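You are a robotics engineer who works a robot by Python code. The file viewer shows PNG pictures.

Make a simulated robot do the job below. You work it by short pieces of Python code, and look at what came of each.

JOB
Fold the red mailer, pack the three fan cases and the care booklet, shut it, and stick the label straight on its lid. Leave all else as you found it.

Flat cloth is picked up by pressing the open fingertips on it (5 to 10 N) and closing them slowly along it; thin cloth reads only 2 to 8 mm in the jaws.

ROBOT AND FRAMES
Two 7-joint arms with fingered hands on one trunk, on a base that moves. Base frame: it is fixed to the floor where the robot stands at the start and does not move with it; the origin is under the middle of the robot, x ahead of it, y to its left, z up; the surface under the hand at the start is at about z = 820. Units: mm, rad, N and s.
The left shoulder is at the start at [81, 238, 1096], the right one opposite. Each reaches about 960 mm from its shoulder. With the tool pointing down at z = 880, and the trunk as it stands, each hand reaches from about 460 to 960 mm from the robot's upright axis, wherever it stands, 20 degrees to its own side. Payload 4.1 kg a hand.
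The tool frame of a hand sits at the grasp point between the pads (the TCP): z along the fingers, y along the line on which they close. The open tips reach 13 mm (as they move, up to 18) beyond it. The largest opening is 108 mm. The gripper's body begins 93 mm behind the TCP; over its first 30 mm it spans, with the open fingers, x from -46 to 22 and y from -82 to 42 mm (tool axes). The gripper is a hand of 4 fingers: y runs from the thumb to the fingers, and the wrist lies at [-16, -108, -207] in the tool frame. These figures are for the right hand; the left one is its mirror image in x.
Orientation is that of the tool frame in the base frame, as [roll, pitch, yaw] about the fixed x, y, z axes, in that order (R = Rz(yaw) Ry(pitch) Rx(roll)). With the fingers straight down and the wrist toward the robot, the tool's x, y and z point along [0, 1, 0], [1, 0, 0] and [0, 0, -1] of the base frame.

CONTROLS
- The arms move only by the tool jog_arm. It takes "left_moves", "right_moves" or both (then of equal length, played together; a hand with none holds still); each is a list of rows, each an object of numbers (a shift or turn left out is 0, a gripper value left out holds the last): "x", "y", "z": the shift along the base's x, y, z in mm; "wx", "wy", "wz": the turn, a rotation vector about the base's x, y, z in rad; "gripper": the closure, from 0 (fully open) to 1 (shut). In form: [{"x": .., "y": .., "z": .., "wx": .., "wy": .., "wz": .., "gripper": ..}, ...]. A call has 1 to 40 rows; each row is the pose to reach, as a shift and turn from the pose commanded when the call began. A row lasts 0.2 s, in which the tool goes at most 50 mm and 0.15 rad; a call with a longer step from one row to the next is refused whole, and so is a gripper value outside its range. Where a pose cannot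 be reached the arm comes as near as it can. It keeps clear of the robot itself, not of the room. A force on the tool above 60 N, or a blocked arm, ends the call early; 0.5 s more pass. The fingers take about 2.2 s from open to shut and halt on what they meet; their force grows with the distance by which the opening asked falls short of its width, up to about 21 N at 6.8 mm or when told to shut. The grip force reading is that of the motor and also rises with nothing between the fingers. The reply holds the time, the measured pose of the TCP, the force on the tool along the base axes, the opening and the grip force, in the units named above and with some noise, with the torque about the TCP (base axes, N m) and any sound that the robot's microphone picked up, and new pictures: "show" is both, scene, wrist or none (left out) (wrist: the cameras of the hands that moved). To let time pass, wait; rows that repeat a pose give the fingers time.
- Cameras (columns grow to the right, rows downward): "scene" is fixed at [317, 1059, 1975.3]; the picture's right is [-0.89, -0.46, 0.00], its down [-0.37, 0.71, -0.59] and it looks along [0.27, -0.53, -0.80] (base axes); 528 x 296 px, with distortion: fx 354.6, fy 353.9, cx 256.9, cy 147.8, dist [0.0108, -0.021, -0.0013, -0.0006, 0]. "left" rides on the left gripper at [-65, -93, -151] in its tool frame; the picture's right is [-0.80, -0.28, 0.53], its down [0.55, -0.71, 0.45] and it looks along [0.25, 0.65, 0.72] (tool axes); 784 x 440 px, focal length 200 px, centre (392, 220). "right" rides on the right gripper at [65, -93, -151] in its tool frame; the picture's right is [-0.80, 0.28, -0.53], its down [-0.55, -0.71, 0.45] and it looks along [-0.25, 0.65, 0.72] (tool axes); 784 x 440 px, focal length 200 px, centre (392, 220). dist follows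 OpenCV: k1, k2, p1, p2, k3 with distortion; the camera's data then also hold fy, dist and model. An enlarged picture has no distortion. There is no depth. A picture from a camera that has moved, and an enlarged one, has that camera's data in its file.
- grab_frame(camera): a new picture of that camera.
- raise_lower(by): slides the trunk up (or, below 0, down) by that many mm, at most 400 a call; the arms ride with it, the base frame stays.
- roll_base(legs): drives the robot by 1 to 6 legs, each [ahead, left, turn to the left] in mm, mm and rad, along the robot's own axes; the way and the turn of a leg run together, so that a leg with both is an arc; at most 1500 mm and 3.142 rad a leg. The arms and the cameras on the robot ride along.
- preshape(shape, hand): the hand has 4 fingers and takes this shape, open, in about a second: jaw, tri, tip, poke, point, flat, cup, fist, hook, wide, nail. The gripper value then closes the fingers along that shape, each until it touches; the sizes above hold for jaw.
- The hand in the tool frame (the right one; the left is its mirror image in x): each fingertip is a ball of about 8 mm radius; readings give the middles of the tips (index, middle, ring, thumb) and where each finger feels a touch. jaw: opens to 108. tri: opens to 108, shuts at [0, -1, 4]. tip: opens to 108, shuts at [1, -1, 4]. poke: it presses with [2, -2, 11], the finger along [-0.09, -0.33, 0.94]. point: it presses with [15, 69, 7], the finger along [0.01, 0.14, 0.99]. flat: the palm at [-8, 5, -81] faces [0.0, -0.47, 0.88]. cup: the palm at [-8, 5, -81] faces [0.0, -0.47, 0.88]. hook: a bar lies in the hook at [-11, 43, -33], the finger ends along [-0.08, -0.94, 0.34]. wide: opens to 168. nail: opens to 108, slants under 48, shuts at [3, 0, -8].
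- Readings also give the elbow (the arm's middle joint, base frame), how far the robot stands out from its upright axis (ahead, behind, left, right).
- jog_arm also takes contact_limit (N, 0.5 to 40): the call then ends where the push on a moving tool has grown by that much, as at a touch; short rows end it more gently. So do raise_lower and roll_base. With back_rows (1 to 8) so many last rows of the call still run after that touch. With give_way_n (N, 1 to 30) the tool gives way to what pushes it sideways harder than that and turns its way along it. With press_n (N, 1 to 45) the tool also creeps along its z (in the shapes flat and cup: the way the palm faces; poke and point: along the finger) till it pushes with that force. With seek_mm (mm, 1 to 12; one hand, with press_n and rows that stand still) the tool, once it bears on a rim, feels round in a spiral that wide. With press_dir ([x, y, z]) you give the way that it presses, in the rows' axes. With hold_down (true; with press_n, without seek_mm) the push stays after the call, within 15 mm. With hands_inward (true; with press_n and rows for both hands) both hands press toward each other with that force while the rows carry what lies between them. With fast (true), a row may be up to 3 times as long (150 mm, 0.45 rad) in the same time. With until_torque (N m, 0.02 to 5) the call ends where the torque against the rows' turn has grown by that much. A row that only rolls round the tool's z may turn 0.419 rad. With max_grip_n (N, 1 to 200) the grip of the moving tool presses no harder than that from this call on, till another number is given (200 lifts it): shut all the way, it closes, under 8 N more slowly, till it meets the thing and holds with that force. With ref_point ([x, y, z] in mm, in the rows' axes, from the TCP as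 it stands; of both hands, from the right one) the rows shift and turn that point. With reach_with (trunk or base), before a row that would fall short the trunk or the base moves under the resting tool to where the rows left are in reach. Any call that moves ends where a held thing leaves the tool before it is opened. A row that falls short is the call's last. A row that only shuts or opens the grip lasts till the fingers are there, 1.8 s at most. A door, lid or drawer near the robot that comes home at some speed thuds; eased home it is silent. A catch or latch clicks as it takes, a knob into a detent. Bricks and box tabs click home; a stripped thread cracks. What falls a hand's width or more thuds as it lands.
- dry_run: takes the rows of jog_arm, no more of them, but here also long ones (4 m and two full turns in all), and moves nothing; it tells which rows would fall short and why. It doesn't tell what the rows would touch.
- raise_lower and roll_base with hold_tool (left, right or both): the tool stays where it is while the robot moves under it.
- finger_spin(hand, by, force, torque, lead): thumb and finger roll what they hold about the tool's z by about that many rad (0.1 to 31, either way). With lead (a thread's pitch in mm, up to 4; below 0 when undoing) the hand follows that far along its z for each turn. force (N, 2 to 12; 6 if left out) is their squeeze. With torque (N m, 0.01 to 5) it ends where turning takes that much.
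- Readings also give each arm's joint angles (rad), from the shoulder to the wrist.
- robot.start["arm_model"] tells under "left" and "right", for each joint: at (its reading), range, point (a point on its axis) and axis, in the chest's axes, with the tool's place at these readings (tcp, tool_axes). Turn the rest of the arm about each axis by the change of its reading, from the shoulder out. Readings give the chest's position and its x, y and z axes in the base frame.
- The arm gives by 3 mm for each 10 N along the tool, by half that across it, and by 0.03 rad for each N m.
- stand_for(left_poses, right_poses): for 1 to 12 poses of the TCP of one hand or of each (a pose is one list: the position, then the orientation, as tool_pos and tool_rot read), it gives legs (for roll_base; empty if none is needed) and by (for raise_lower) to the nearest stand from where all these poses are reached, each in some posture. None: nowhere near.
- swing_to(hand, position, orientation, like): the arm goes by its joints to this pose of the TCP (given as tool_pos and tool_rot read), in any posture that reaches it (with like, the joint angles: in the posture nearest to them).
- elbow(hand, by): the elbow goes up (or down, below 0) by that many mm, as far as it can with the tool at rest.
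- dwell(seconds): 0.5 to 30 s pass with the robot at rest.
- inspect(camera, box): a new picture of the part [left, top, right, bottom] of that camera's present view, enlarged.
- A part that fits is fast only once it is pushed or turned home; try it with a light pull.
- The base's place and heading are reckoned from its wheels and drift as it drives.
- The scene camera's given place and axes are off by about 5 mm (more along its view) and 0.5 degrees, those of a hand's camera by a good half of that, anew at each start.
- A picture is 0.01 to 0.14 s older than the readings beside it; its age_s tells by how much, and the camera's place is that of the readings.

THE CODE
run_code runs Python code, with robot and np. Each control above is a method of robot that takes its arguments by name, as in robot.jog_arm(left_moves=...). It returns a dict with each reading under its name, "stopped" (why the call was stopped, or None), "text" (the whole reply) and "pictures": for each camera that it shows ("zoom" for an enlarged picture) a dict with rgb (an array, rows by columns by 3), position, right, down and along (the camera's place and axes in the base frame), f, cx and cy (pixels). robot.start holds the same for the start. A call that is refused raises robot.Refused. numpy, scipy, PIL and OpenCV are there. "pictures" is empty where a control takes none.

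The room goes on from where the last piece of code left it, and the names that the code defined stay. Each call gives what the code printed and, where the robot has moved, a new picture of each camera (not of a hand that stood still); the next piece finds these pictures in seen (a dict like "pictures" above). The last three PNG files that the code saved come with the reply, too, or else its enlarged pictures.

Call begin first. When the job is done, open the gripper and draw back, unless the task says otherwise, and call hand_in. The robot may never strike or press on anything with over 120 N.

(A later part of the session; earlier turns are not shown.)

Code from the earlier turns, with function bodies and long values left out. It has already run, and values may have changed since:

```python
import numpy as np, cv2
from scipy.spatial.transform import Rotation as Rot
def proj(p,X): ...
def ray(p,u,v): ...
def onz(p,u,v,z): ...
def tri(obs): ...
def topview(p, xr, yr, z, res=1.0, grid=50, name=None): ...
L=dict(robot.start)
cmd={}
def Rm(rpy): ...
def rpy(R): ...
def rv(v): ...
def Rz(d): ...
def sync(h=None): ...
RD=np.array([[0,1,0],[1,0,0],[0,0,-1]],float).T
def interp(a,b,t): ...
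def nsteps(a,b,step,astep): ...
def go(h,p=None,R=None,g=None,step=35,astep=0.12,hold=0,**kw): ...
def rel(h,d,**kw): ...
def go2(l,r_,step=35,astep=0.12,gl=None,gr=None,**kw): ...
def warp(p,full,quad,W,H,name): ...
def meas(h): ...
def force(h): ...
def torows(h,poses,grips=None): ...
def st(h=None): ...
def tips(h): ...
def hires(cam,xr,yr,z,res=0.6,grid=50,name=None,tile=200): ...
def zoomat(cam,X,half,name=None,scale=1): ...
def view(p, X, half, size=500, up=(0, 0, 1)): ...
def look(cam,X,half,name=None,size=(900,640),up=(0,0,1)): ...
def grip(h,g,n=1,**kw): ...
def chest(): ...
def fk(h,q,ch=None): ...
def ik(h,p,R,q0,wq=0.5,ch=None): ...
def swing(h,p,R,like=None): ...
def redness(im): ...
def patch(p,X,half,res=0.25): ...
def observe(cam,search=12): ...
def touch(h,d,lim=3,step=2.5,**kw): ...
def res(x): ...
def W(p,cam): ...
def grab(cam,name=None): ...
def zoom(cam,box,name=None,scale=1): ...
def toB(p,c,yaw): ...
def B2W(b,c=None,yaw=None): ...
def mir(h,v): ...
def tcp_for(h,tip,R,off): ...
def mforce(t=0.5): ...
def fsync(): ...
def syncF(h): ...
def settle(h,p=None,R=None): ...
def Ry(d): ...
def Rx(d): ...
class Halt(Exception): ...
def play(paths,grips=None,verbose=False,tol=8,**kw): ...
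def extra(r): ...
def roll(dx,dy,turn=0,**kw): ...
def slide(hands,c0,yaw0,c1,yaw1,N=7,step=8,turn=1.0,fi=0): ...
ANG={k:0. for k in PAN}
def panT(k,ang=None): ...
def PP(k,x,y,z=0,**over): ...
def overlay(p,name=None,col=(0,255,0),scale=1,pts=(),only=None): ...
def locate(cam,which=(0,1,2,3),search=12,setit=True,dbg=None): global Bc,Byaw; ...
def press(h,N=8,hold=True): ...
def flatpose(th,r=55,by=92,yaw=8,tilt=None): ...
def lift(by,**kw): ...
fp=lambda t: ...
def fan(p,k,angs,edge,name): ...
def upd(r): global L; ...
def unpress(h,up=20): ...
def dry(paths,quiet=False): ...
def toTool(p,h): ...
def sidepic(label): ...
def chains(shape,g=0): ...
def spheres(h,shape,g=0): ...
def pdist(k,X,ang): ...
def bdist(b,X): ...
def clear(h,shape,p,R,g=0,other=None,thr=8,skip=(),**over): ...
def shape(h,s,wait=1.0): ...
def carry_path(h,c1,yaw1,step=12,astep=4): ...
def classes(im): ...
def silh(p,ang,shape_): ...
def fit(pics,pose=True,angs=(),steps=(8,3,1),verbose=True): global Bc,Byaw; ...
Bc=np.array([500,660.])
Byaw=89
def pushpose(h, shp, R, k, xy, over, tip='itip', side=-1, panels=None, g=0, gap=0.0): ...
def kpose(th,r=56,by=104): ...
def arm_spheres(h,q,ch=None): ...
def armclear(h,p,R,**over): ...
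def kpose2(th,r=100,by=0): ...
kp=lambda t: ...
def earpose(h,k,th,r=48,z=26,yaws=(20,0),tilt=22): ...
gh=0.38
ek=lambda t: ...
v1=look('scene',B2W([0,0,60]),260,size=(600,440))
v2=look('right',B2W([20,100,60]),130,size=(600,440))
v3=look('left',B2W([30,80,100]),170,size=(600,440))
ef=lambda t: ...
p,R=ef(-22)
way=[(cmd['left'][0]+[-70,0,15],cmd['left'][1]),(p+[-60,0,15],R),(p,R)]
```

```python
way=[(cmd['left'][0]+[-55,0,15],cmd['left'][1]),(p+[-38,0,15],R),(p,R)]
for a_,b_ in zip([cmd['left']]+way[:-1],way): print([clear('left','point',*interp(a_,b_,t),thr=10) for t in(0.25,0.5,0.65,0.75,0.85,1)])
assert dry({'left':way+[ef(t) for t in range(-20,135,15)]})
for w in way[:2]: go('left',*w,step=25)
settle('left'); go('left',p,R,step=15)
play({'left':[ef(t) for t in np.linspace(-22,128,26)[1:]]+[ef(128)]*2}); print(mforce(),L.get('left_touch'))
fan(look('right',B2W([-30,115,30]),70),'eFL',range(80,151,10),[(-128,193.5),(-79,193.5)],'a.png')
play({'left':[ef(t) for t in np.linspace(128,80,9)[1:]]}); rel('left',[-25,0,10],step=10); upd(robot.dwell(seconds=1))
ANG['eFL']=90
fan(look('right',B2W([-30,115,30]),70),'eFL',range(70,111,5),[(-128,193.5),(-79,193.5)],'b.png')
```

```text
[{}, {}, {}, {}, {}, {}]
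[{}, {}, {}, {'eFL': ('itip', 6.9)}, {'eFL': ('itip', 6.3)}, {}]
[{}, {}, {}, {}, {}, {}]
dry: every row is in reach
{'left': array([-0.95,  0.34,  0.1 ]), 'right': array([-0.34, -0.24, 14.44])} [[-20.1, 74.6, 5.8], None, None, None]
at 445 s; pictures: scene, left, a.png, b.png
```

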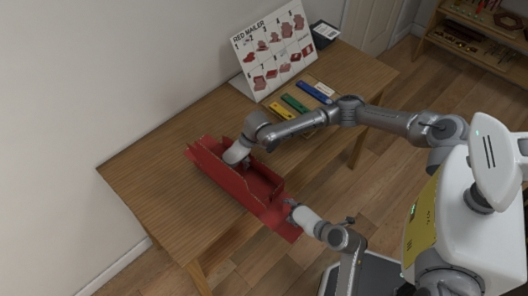

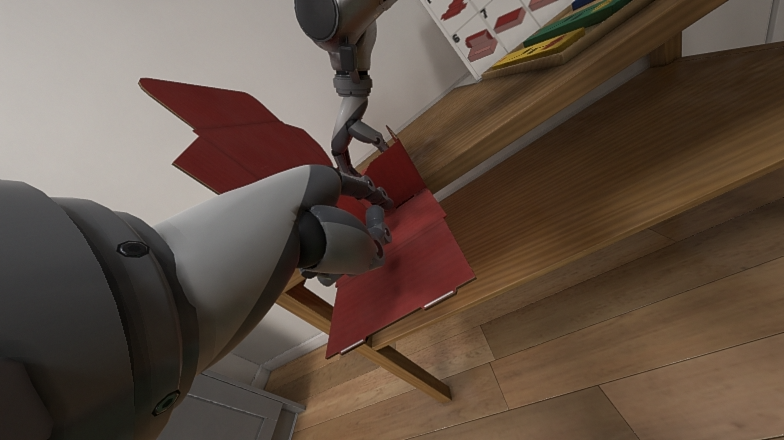

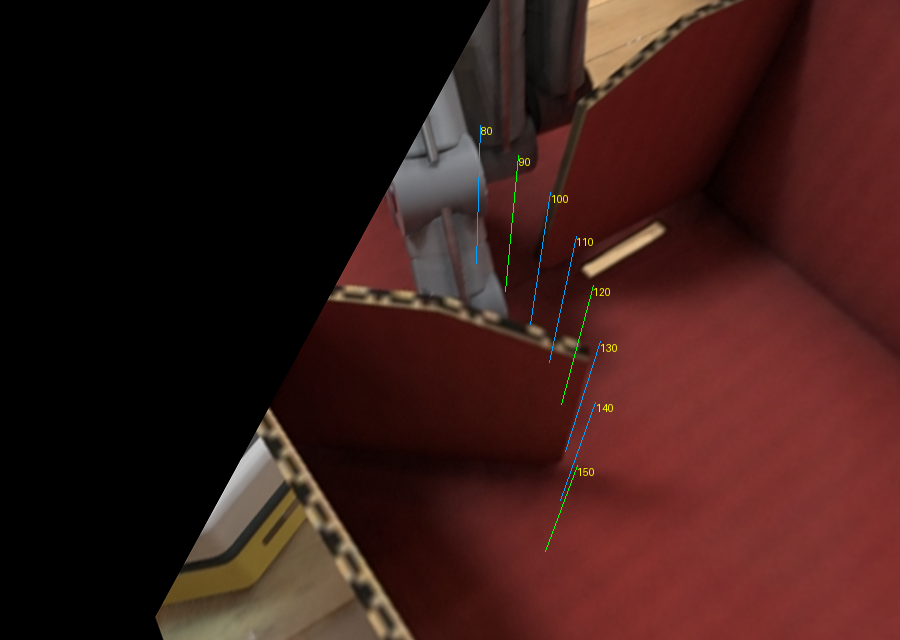

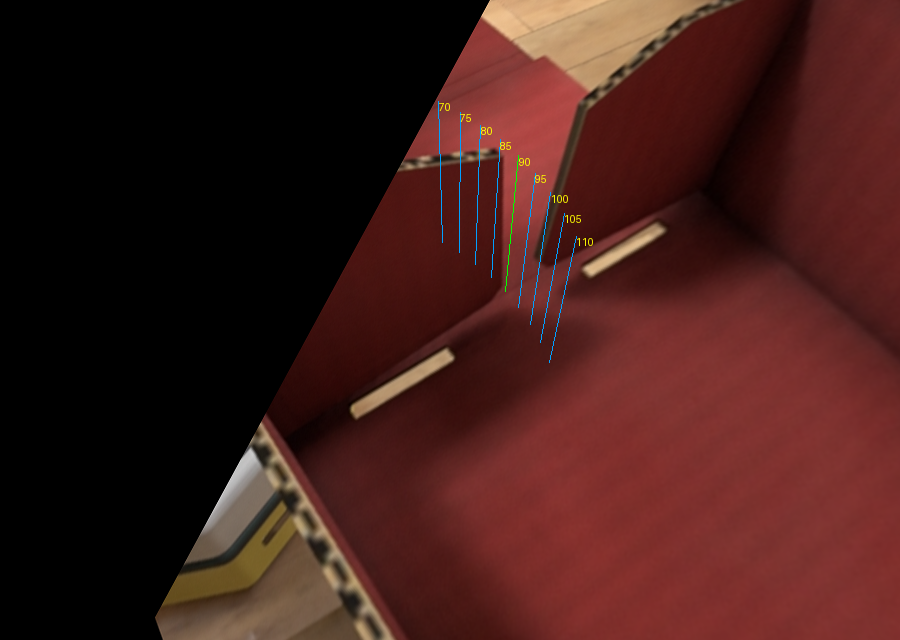

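```python
ANG['eFL']=88
def sidepose(n,th,phi,d=45,zt=26,bx=-6,tout=0,over=0,yaw=0):
    s=1 if n=='L' else -1
    o={'S'+n:th,'sp'+n:phi/2,'I'+n:phi/2}
    Fp=PP('I'+n,bx,s*(209+d),-(8.9-over),**o)
    T=PP('S'+n,bx,s*(128.7+zt),-(9.3+tout),**{'S'+n:90})
    out=Rz(Byaw)@np.array([0,s,0.]); up=np.array([0,0,1.])
    if th<90:   # thumb trails below the fingers
        Fp90=PP('I'+n,bx,s*(209+d),-8.9,**{**o,'S'+n:90}); v=Fp90-T; sep=np.linalg.norm(v); t90=np.degrees(np.arctan2(v@up,-v@out))
        t=np.radians(np.interp(th,[0,60,90],[102,95,t90])); y=-out*np.cos(t)+up*np.sin(t); T=Fp-y*sep
    v=Fp-T; sep=np.linalg.norm(v); y=v/sep; t=np.arctan2(y@up,-y@out)
    z=-out*np.sin(t)-up*np.cos(t); R=np.c_[np.cross(y,z),y,z]
    g=float(np.clip(np.interp(sep,[14,60.4,122],[1,0.6,0]),0,1))
    return (Fp+T)/2-z*3.5,R,g,o
def phi1(th): return float(np.interp(th,[0,40,90],[0,8,12]))
seq=[(t,phi1(t)) for t in(-12,0,20,40,60,80)]+[(90,f) for f in(12,30,50,70,90,110,130,150,170,180)]
for th,f in seq:
    p,R,g,o=sidepose('L',th,f); print(th,f,p,round(g,2),round(np.degrees(np.arccos(-R[2,2]))),clear('left','jaw',p,R,g,other=('jaw',*meas('right'),gh),thr=12,**o))
p0,R0,g0,_=sidepose('L',-14,0)
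way=[(np.array([170,780,900.]),Rz(0)@Ry(-50)@RD),(np.array([200,830,745.]),R0),(p0+[0,0,-8],R0)]
for a_,b_ in zip([cmd['left']]+way[:-1],way): print([clear('left','jaw',*interp(a_,b_,t),g0,thr=10) for t in(0.25,0.5,0.75,1)])
dry({'left':way+[sidepose('L',*s)[:2] for s in seq]}); print(L['left_joint angles'])
```

```text
-12 0.0 [257.65 648.73 737.15] 0.22 102 {'IL': ('m1', -10.1)}
0 0.0 [253.07 648.51 763.01] 0.22 102 {'IL': ('m1', -6.4)}
20 4.0 [256.3  648.66 809.22] 0.22 100 {'IL': ('mtip', -0.6)}
40 8.0 [276.43 649.66 850.42] 0.21 97 {'IL': ('mtip', -0.6)}
60 9.6 [308.59 651.24 879.7 ] 0.21 95 {'IL': ('itip', -0.7)}
80 11.2 [344.72 653.03 895.38] 0.21 88 {'IL': ('itip', -0.8)}
90 12 [363.86 653.97 897.64] 0.21 84 {'eFL': ('t2', 2.0), 'eKL': ('t2', 5.6), 'SL': ('t2', 0.9), 'IL': ('itip', -0.8)}
90 30 [371.51 654.35 896.85] 0.21 75 {'eFL': ('t2', 2.0), 'eKL': ('t2', 5.7), 'SL': ('t2', 0.9), 'IL': ('itip', -0.8)}
90 50 [379.19 654.73 893.38] 0.23 66 {'eFL': ('t2', 2.0), 'eKL': ('t2', 5.8), 'SL': ('t2', 0.9), 'IL': ('itip', -0.8)}
90 70 [385.19 655.02 887.62] 0.28 56 {'eFL': ('t2', 1.8), 'eKL': ('t2', 6.0), 'SL': ('t2', 0.9), 'IL': ('itip', -0.8)}
90 90 [388.86 655.2  880.3 ] 0.36 46 {'eFL': ('t2', 1.7), 'eKL': ('t2', 6.4), 'SL': ('t2', 1.0), 'IL': ('itip', -0.9)}
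90 110 [389.81 655.25 872.3 ] 0.46 37 {'eFL': ('t2', 1.5), 'eKL': ('t2', 6.9), 'SL': ('t2', 1.0), 'IL': ('itip', -0.9)}
90 130 [388.   655.16 864.59] 0.58 27 {'eFL': ('t2', 1.4), 'eKL': ('t2', 7.6), 'SL': ('t2', 1.0), 'IL': ('itip', -0.9)}
90 150 [383.71 654.95 858.08] 0.71 18 {'eFL': ('t2', 1.1), 'eKL': ('t2', 8.1), 'SL': ('t2', 0.8), 'IL': ('itip', -0.7)}
90 170 [377.48 654.64 853.53] 0.84 10 {'eFL': ('t2', 0.8), 'eKL': ('t2', 8.6), 'SL': ('t2', 0.4), 'spL': ('r1', 11.6), 'IL': ('mtip', -0.3)}
90 180 [373.85 654.46 852.17] 0.91 7 {'eFL': ('t2', 0.6), 'eKL': ('rtip', 3.1), 'SL': ('t2', 0.2), 'spL': ('r1', 6.8), 'IL': ('rtip', -0.5)}
[{'IL': ('t2', 3.5)}, {}, {}, {}]
[{}, {}, {}, {}]
[{}, {}, {}, {}]
dry: every row is in reach
[0.284, 0.377, -1.192, 2.253, -0.431, -1.365, 0.967]
at 445 s; pictures: scene
```

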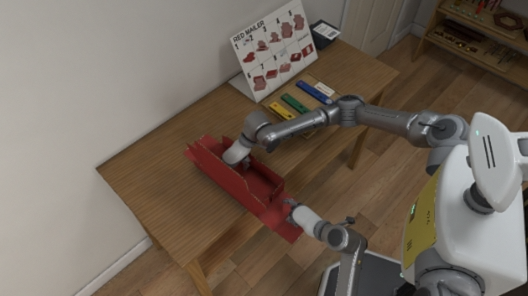

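```python
def side_run(h,n,seq,**kw):
    P=[sidepose(n,*s,**kw) for s in seq]
    for attempt in range(4):
        try:
            return play({h:[(p,R) for p,R,g,o in P]},{h:[g for p,R,g,o in P]})
        except Halt as e:
            if 'held thing' not in str(e): raise
            d=[np.linalg.norm(p-cmd[h][0])+60*np.linalg.norm(Rot.from_matrix(R@cmd[h][1].T).as_rotvec()) for p,R,g,o in P]; P=P[int(np.argmin(d)):]
sync('left'); rel('left',[-20,20,45]); go('left',*way[0]); shape('left','jaw')
go('left',*way[1],g=g0); go('left',p0+[0,0,-14],R0); settle('left')
side_run('left','L',[(t,phi1(t)) for t in np.linspace(-14,60,20)]); print(mforce(),L.get('left_touch'))
ANG.update(sidepose('L',60,9)[3])
v1=look('scene',B2W([0,120,60]),150); v2=look('right',B2W([0,140,50]),100); overlay(v1,'a.png'); overlay(v2,'b.png')
```

```text
{'left': array([-0.98, -0.06, -0.49]), 'right': array([-1.05, -0.03, 14.83])} [None, [12.4, 50.0, 12.8], None, None]
at 460 s; pictures: scene, left, a.png, b.png
```

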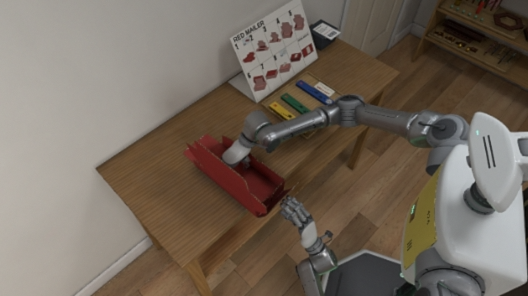

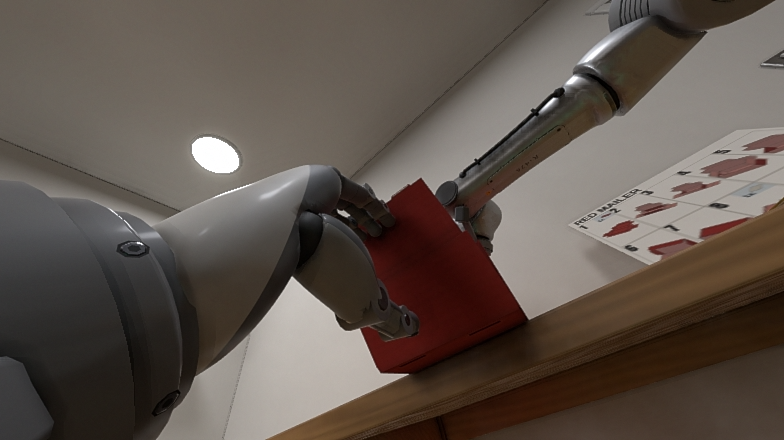

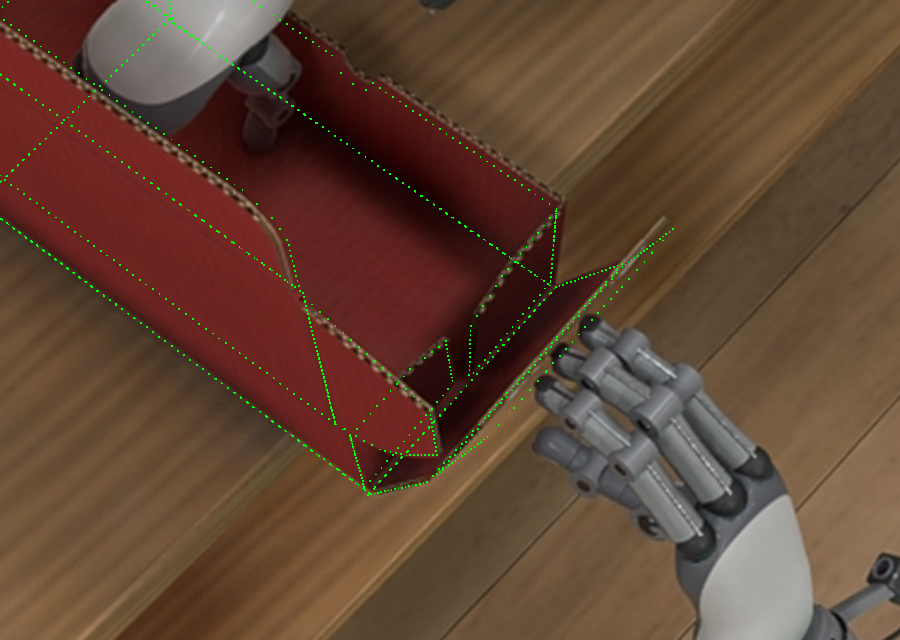

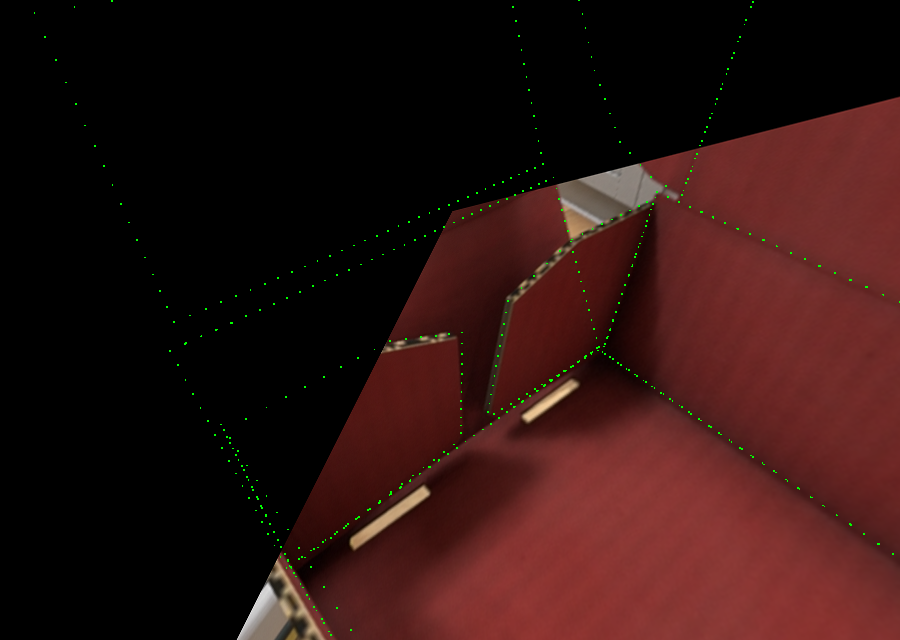

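```python
side_run('left','L',[(t,phi1(t)) for t in np.linspace(60,90,9)[1:]]); print(mforce(),L.get('left_touch'))
side_run('left','L',[(90,f) for f in np.linspace(12,50,9)[1:]]); print(mforce(),L.get('left_touch'))
ANG.update(sidepose('L',90,50)[3]); ANG['F']=88
v1=look('scene',B2W([0,120,60]),130); v2=look('right',B2W([0,120,60]),100); v3=look('left',B2W([-30,128,60]),80); overlay(v1,'a.png'); overlay(v2,'b.png'); overlay(v3,'c.png')
```

```text
{'left': array([-3.53, -1.02,  0.14]), 'right': array([-0.37,  0.21, 14.47])} [None, [11.4, 52.2, 12.8], None, [3.3, -55.4, 11.8]]
{'left': array([-4.39, -0.83,  1.72]), 'right': array([ 0.65,  0.61, 14.04])} [[-7.9, 45.1, 10.8], [9.1, 48.9, 13.0], None, [4.7, -44.2, 9.7]]
at 465 s; pictures: scene, left, a.png, b.png, c.png
```

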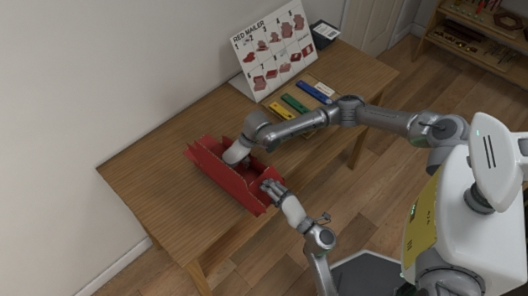

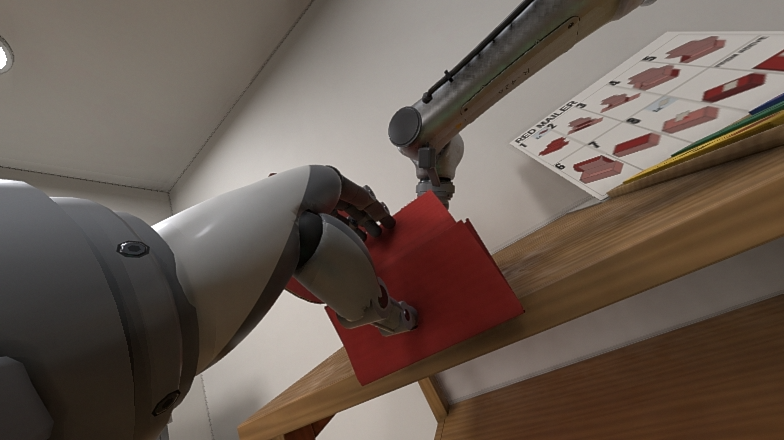

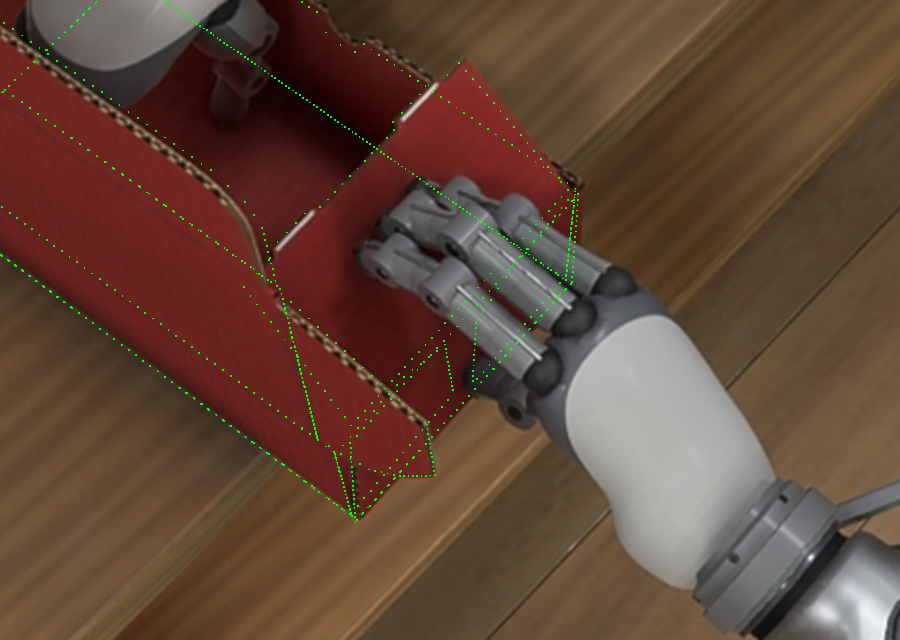

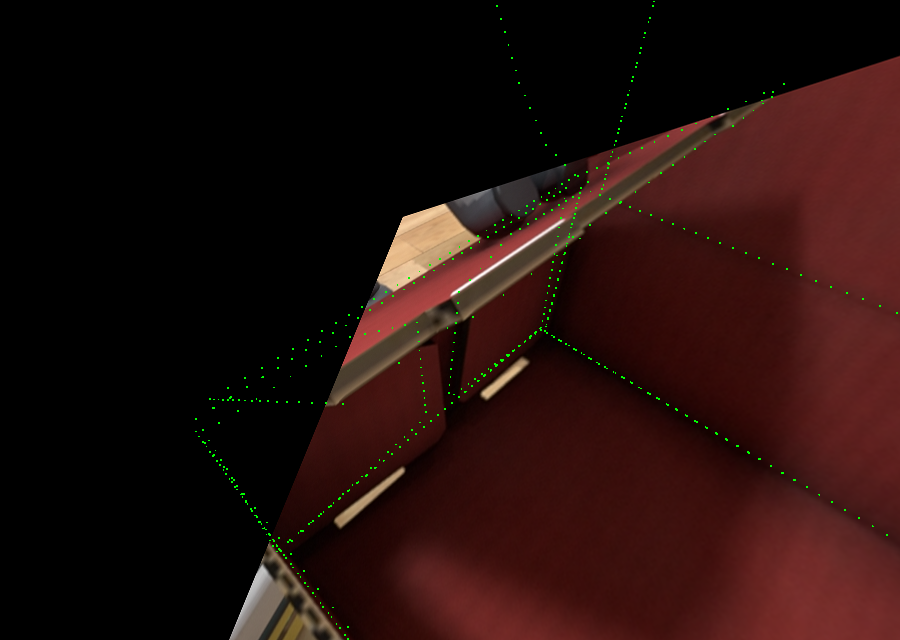

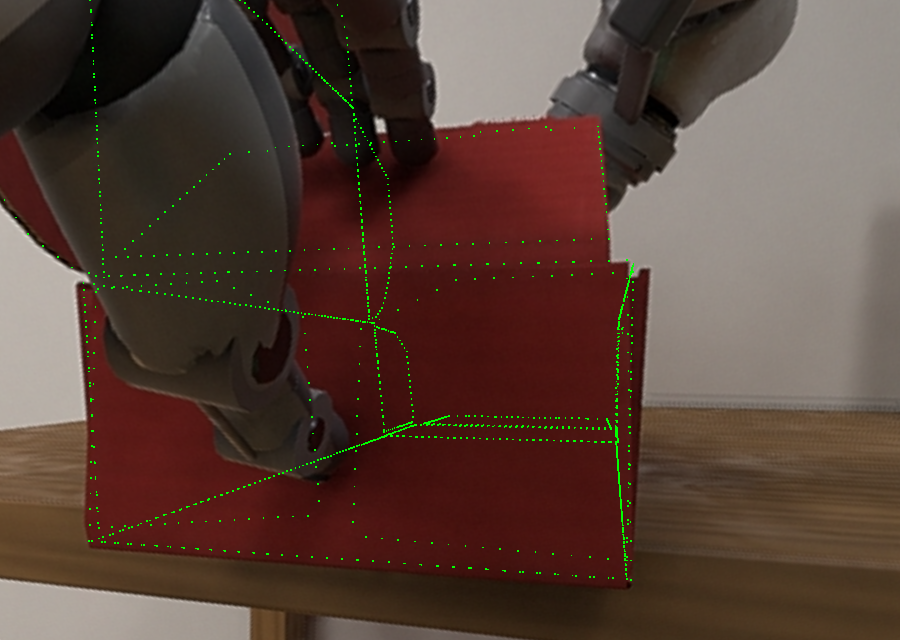

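```python
def sideP(n,phi,**kw):
    return sidepose(n,90,phi,zt=float(np.interp(phi,[50,110],[26,36])),tout=float(np.interp(phi,[50,70],[0,2])),**kw)
def run(h,P):
    for attempt in range(4):
        try:
            return play({h:[(x[0],x[1]) for x in P]},{h:[x[2] for x in P]})
        except Halt as e:
            if 'held thing' not in str(e): raise
            d=[np.linalg.norm(x[0]-cmd[h][0])+60*np.linalg.norm(Rot.from_matrix(x[1]@cmd[h][1].T).as_rotvec()) for x in P]; P=P[int(np.argmin(d)):]
def tipsB(h): return (tips(h)-np.r_[Bc,821.2])@Rz(Byaw)
run('left',[sideP('L',f) for f in np.linspace(50,85,8)[1:]]); print(mforce(),L.get('left_touch'),L['left_finger_gap'],L['left_finger_force']); print(tipsB('left'))
run('left',[sideP('L',f) for f in np.linspace(85,120,8)[1:]]); print(mforce(),L.get('left_touch'),L['left_finger_gap'],L['left_finger_force']); print(tipsB('left'))
ANG.update(sideP('L',120)[3]); ANG['F']=86.5
v1=look('scene',B2W([0,120,60]),110); v2=look('right',B2W([0,110,45]),80); v3=look('left',B2W([-30,128,60]),80); overlay(v1,'a.png'); overlay(v2,'b.png'); overlay(v3,'c.png')
```

```text
{'left': array([-2.62,  0.55,  1.14]), 'right': array([ 0.75,  0.54, 14.54])} [[-8.5, 36.9, 10.1], [7.9, 40.8, 13.0], None, [4.1, -35.5, 7.6]] 67.3 2.2
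[[-12.44  79.76  92.53]
 [  7.16  78.62  94.12]
 [ 24.06  85.19  93.12]
 [  1.7  137.81  36.35]]
{'left': array([-1.78,  1.37,  1.97]), 'right': array([ 0.65,  0.5 , 14.86])} [[-9.0, 26.4, 9.2], [6.9, 28.5, 10.6], None, [4.1, -25.5, 5.2]] 46.7 1.5
[[-14.42  78.22  62.94]
 [  3.47  78.96  64.13]
 [ 21.78  84.46  65.96]
 [ -1.06 137.57  39.59]]
at 470 s; pictures: scene, left, a.png, b.png, c.png
```

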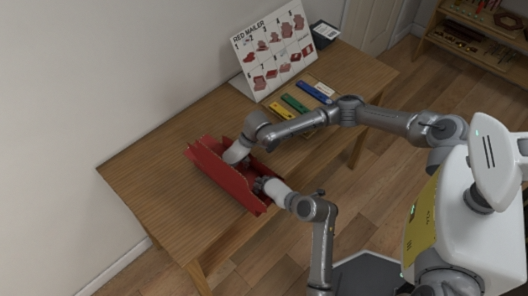

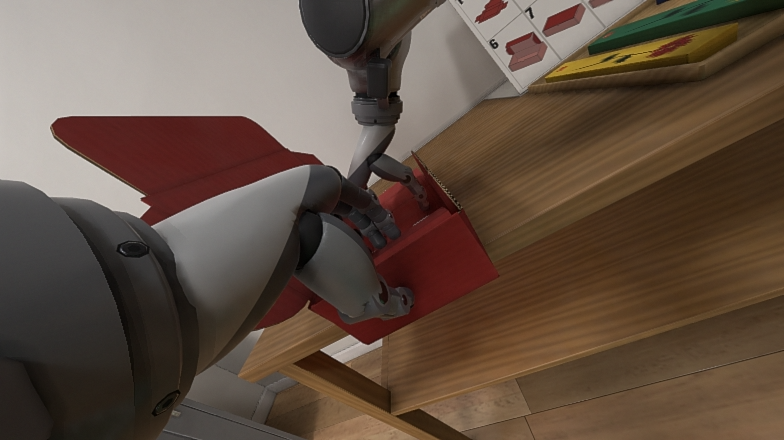

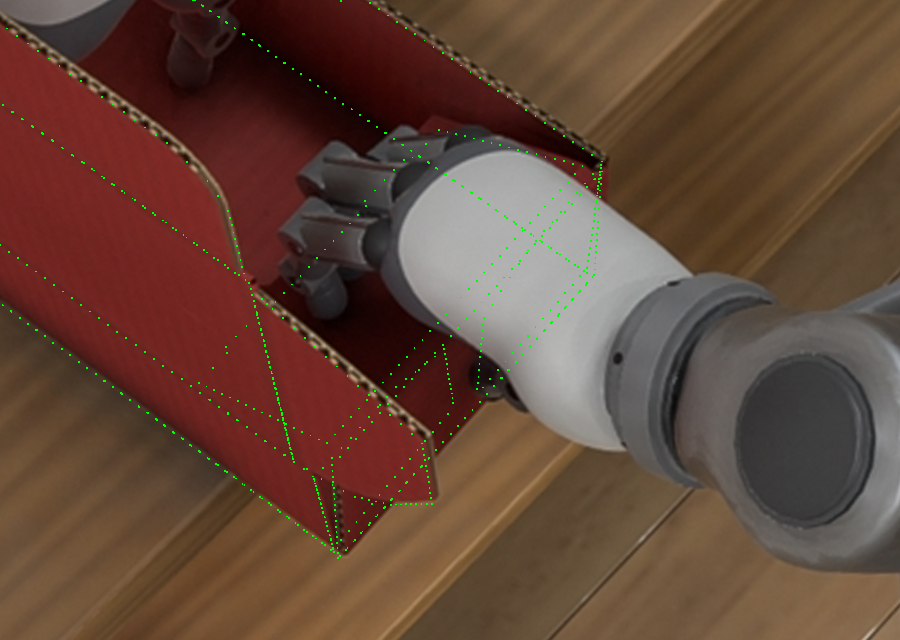

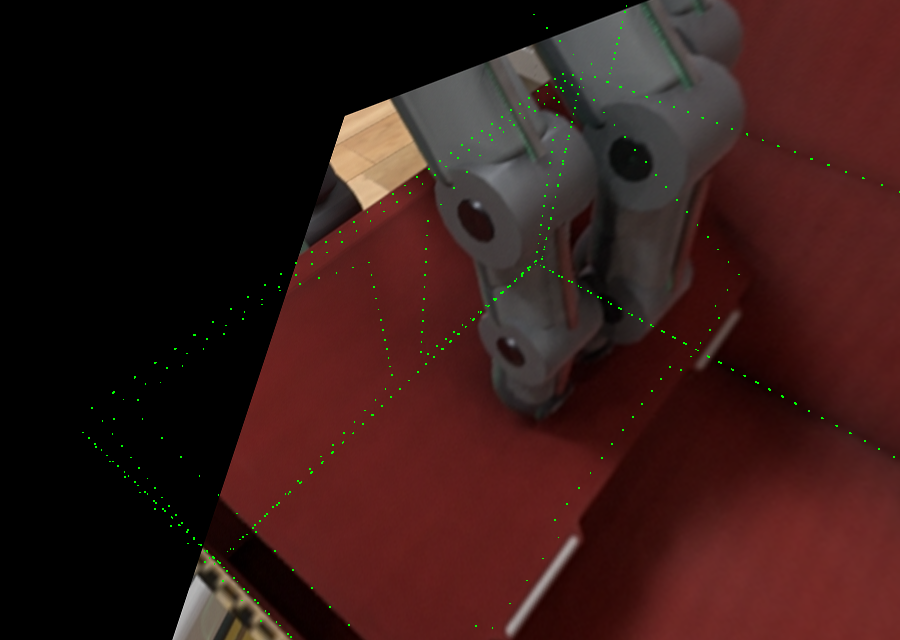

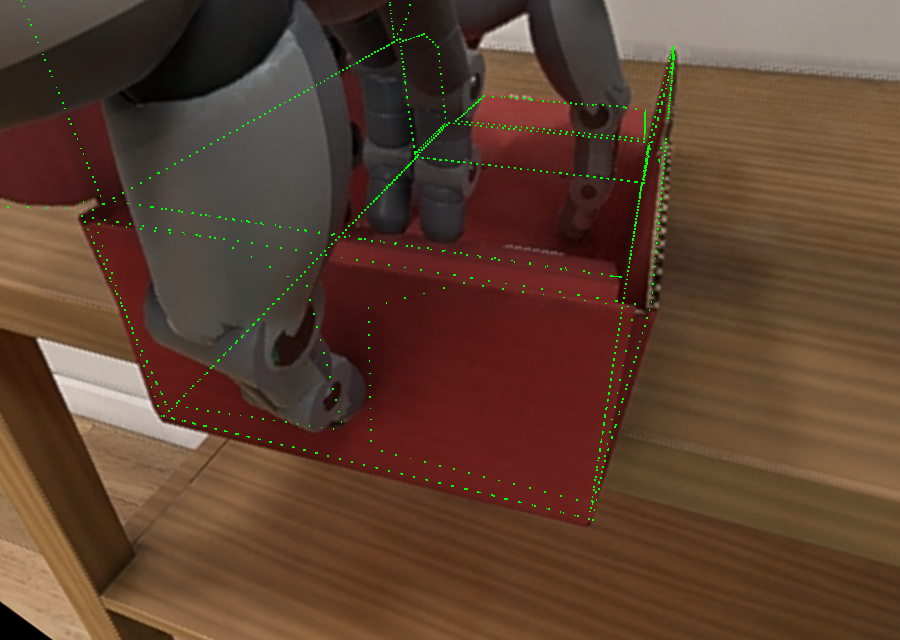

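```python
def rep(h): f=mforce(); print(f[h],L.get(h+'_touch'),L[h+'_finger_gap'],L[h+'_finger_force']); print(tipsB(h)[[0,1,3]].round(1).tolist())
r=run('left',[sideP('L',f) for f in np.linspace(120,155,8)[1:]]); print(extra(r)); rep('left')
r=run('left',[sideP('L',f) for f in np.linspace(155,172,5)[1:]]); print(extra(r)); rep('left')
ANG.update(sideP('L',172)[3])
v2=look('right',B2W([0,120,30]),70); overlay(v2,'b.png'); v3=look('left',B2W([-30,128,60]),80);  overlay(v3,'c.png')
```

```text
left_touch: [[-8.5, 17.2, 7.5], -, -, [1.6, -15.5, 2.5]] | right_still pressing with: 15 | right_touch: [[13.2, 43.6, 12.3], [-12.1, 40.1, 12.4], -, [-0.8, -46.0, 11.2]]
[-1.17  0.6   1.28] [[-9.4, 14.9, 6.3], [10.7, 15.1, 6.8], None, [0.5, -14.6, 3.1]] 29.2 8.5
[[-15.0, 95.3, 39.2], [3.8, 94.1, 39.5], [-5.1, 136.5, 37.5]]
left_touch: [[-8.1, 11.1, 5.1], [8.7, 11.5, 6.6], -, [0.3, -10.0, 0.3]] | right_still pressing with: 15 | right_touch: [[12.8, 43.4, 12.2], [-12.5, 40.2, 12.8], -, [-0.8, -46.2, 11.6]]
[-0.45  0.87  3.4 ] [[-8.2, 10.3, 5.5], [10.4, 11.0, 5.0], None, [-0.1, -10.8, 0.9]] 20.8 10.9
[[-13.5, 103.8, 33.8], [6.7, 104.9, 34.7], [-3.6, 135.5, 40.0]]
at 474 s; pictures: scene, left, b.png, c.png
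```

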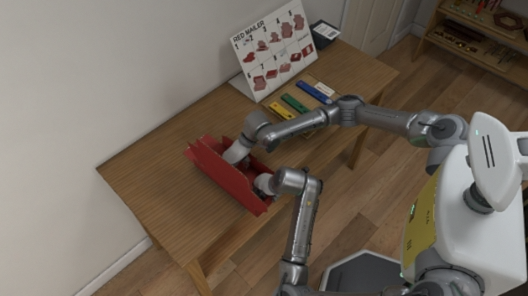

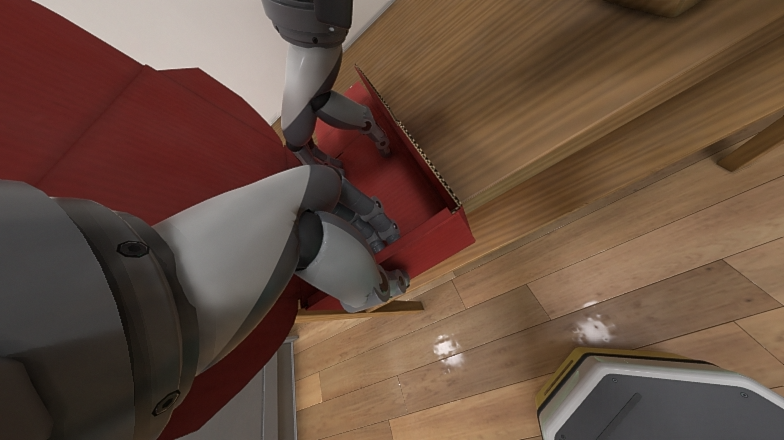

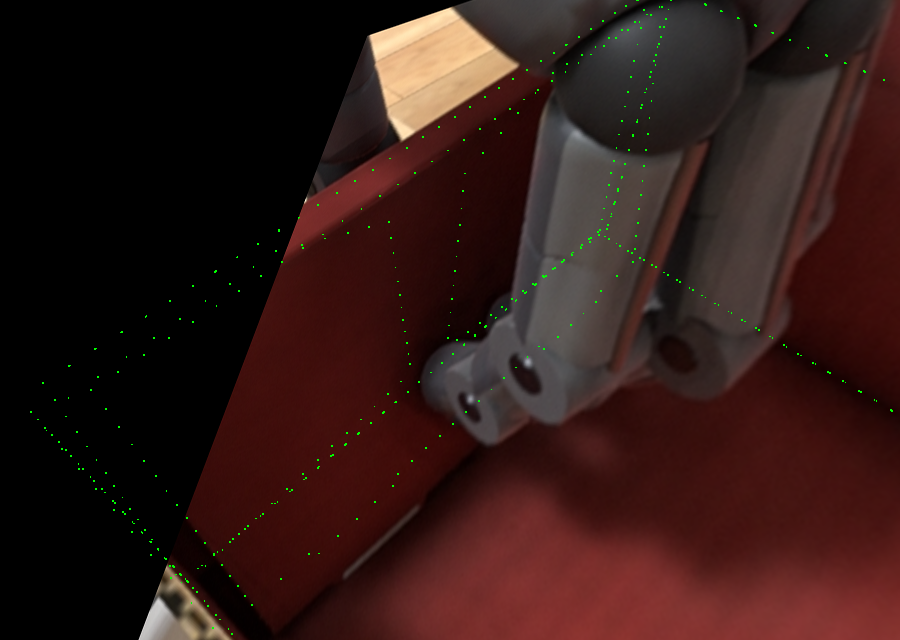

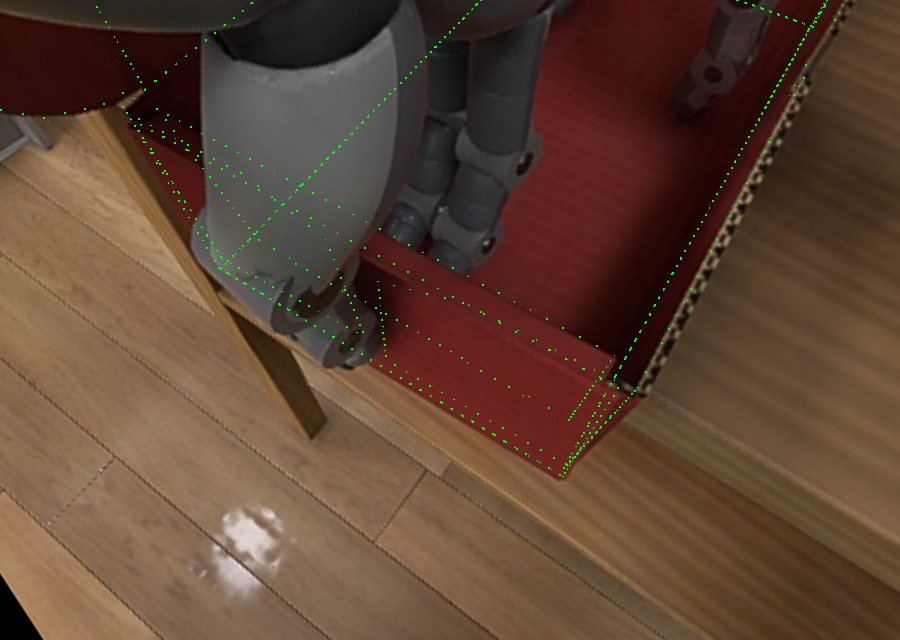

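```python
p,R,g,o=sideP('L',180)
r=run('left',[sideP('L',176),sideP('L',180),(p,R,0.95),(p,R,1.0),(p,R,1.0)]); print(extra(r)); rep('left')
ANG.update(o)
v2=look('right',B2W([0,120,30]),70); overlay(v2,'b.png'); look('right',B2W([-38,120,3]),25,'c.png')
```

```text
left_mean force: [5.87, 1.33, 5.54] | left_touch: [[-10.7, 9.9, 5.0], [5.6, 11.8, 8.6], [27.4, 9.3, 1.8], [0.0, -8.7, 0.8]] | right_mean force: [-0.41, 0.38, 15.6] | right_still pressing with: 15 | right_touch: [[12.7, 43.6, 13.3], [-11.8, 39.7, 12.5], -, [-1.0, -46.4, 11.2]]
[4.78 2.98 5.06] [[-8.3, 9.7, 5.5], [5.9, 11.5, 8.9], [27.1, 7.8, 1.4], [-0.3, -9.7, -0.1]] 18.8 21.1
[[-14.6, 109.9, 33.0], [4.4, 108.0, 33.5], [-5.2, 137.1, 40.8]]
at 476 s; pictures: scene, left, b.png, c.png
```

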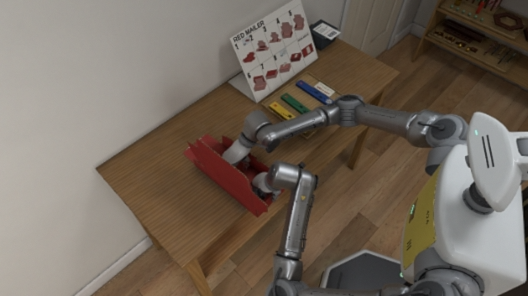

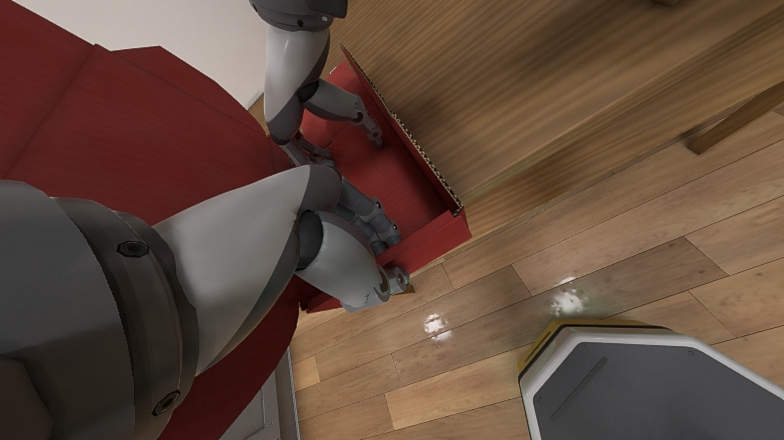

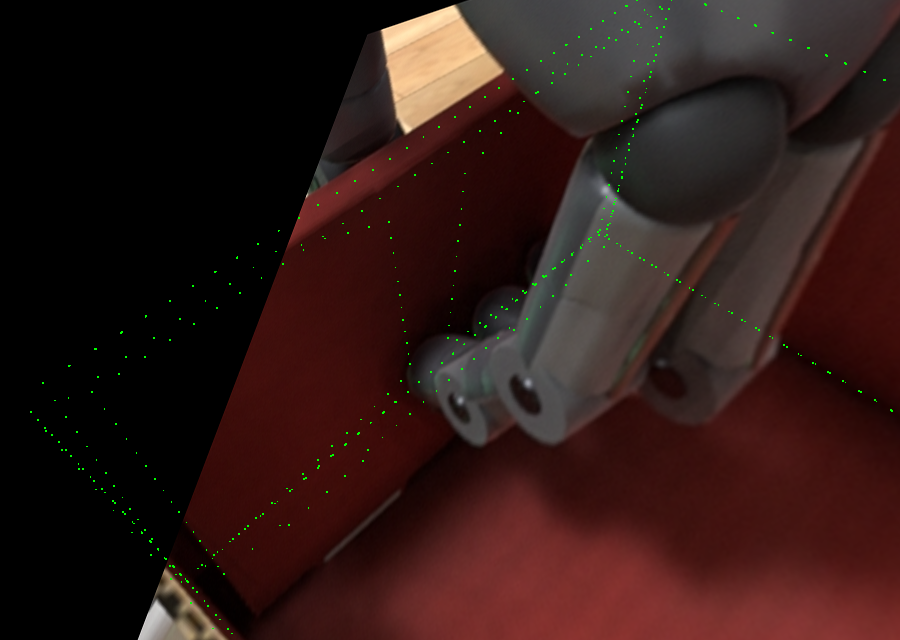

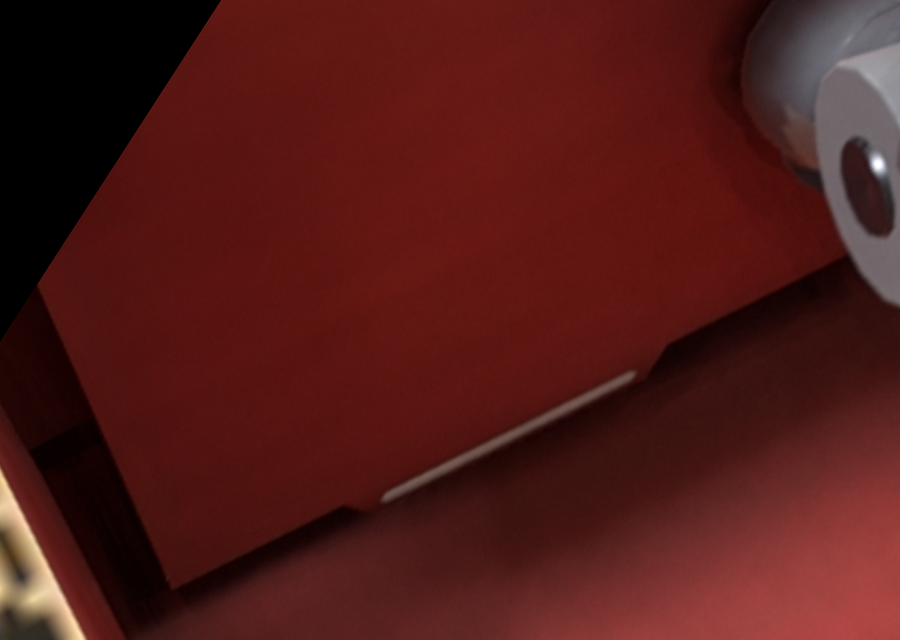

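```python
v=look('right',B2W([-38,120,3]),25)
for uv in((385,500),(635,375)): print(((onz(v,*uv,822.8)-np.r_[Bc,821.2])@Rz(Byaw)))
def pinchpose(n,by,z,tilt,bx=-6):
    s=1 if n=='L' else -1; out=Rz(Byaw)@np.array([0,s,0.]); up=np.array([0,0,1.]); t=np.radians(tilt)
    y=-out*np.cos(t)+up*np.sin(t); zz=-out*np.sin(t)-up*np.cos(t)
    return PP('base',bx,s*by,z),np.c_[np.cross(y,zz),y,zz]
print((meas('left')[0]-np.r_[Bc,821.2])@Rz(Byaw),(cmd['left'][0]-np.r_[Bc,821.2])@Rz(Byaw),np.degrees(np.arccos(-meas('left')[1][2,2])), meas('left')[1][:,1])
```

```text
[-49.29 109.61   1.6 ]
[-27.2  109.66   1.6 ]
[ -5.31 122.28  39.2 ] [ -6.   125.86  35.88] 14.074279571710901 [ 0.97  0.05 -0.24]
at 476 s; pictures: 1090_zoom.png
```

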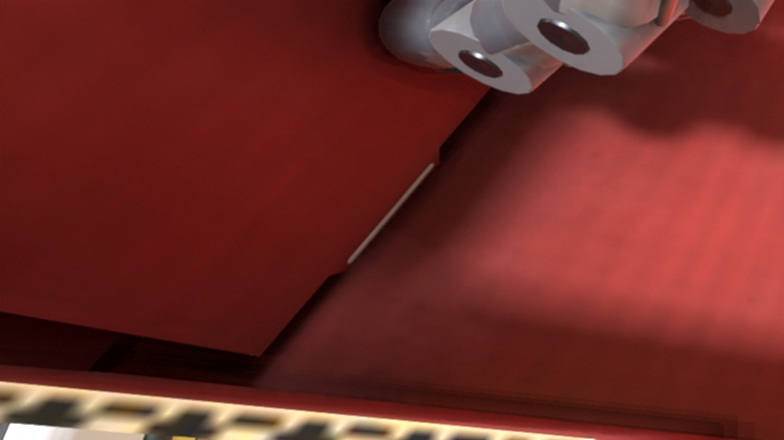

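```python
p,R=cmd['left']; run('left',[(p+[3,0,0],R,0.72)]*2); rep('left')
a_=pinchpose('L',119.5,19,-8)
run('left',[(*interp(cmd['left'],a_,t),0.7) for t in(0.25,0.5,0.75,1,1)]); rep('left')
b_=pinchpose('L',124.5,20,2)
r=run('left',[(*interp(a_,b_,t),g) for t,g in((0.2,0.78),(0.4,0.84),(0.6,0.9),(0.8,0.95),(1,1),(1,1),(1,1))]); print(extra(r)); rep('left')
v2=look('right',B2W([0,120,30]),70); overlay(v2,'b.png'); v=look('right',B2W([-38,120,3]),25,'c.png')
```

```text
[ 0.81 -0.11  0.58] [None, [8.3, 15.1, 6.8], None, None] 31.8 0.1
[[-13.7, 103.0, 30.7], [5.4, 104.4, 31.0], [-3.0, 142.5, 42.0]]
[0.75 0.32 0.17] [None, [10.2, 18.3, 7.1], None, None] 32.5 0.1
[[-12.6, 93.8, 11.0], [5.4, 94.1, 12.2], [-4.2, 141.1, 19.9]]
left_mean force: [-6.07, 2.59, 0.06] | left_touch: [[-10.1, 8.0, 2.7], [10.3, 8.4, 1.5], [28.1, 7.8, 0.3], [-1.3, -5.8, 1.8]] | right_mean force: [1.74, -0.69, 14.1] | right_still pressing with: 15 | right_touch: [[13.0, 43.7, 12.5], [-10.9, 41.0, 13.4], -, [-1.2, -45.8, 11.1]]
[-8.8   0.85  0.  ] [[-8.1, 8.6, 2.6], [10.0, 8.0, 1.9], [28.0, 7.6, -0.1], [-1.1, -5.9, 2.5]] 18.8 20.9
[[-14.2, 111.5, 17.5], [4.9, 109.8, 19.9], [-6.1, 136.0, 19.7]]
at 482 s; pictures: scene, left, b.png, c.png
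```

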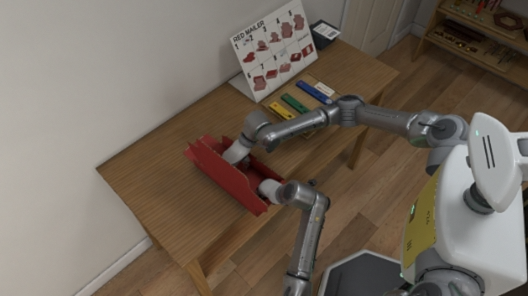

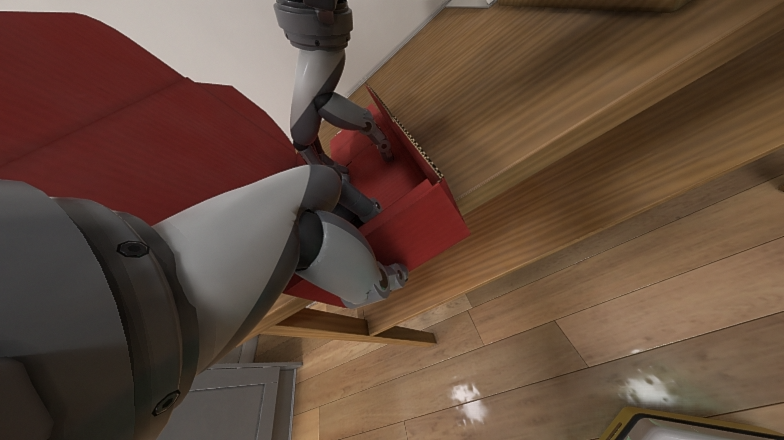

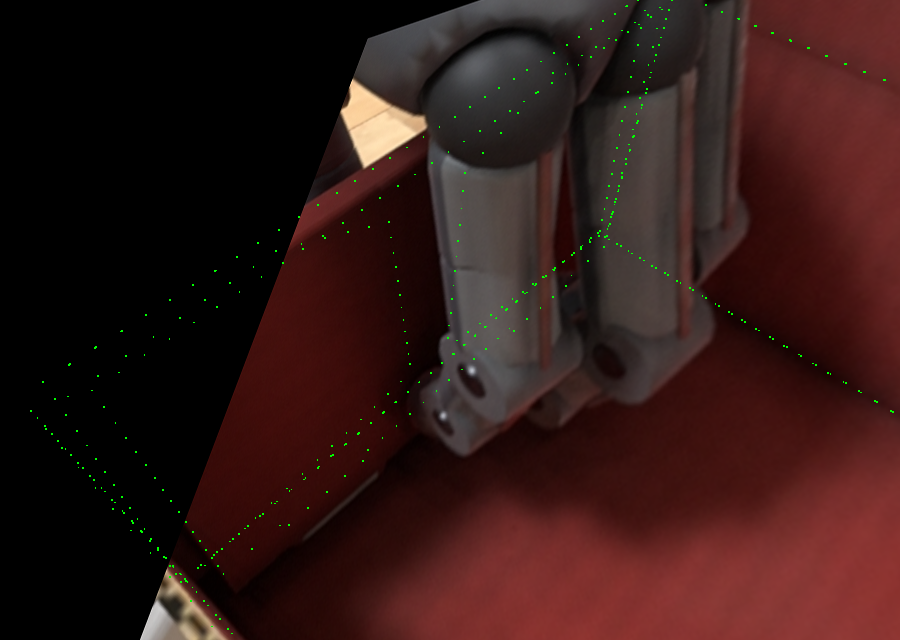

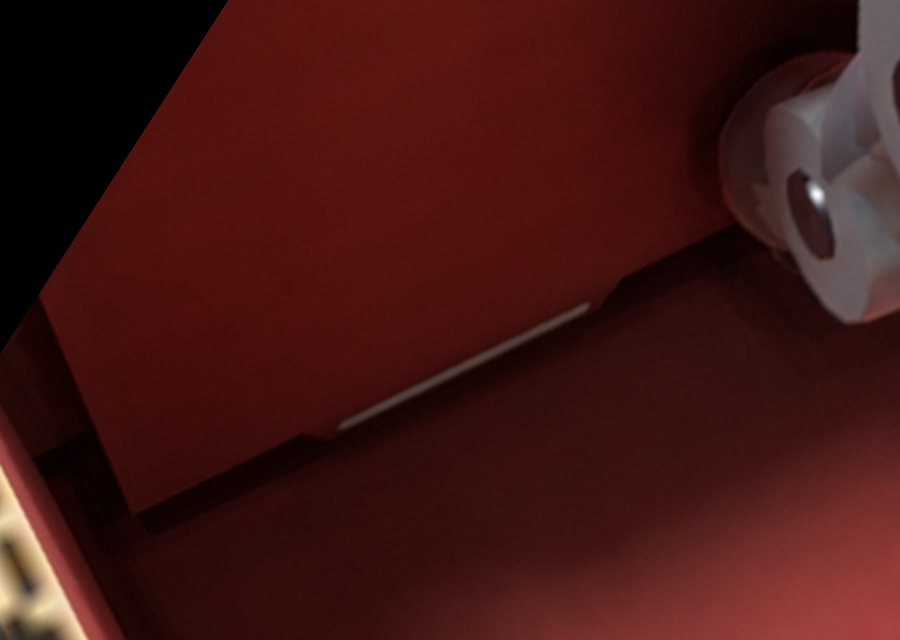

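```python
def toBv(X): return (np.asarray(X)-np.r_[Bc,821.2])@Rz(Byaw)
for uv in((342,427),(587,307)): print(toBv(onz(v,*uv,822.8)))
overlay(look('left',B2W([-66,125,70]),18),'a.png'); look('scene',B2W([-60,125,65]),40,'b.png'); look('left',B2W([-66,125,40]),50,'c.png')
```

```text
[-49.33 116.62   1.6 ]
[-27.45 116.67   1.6 ]
at 482 s; pictures: a.png, b.png, c.png
```

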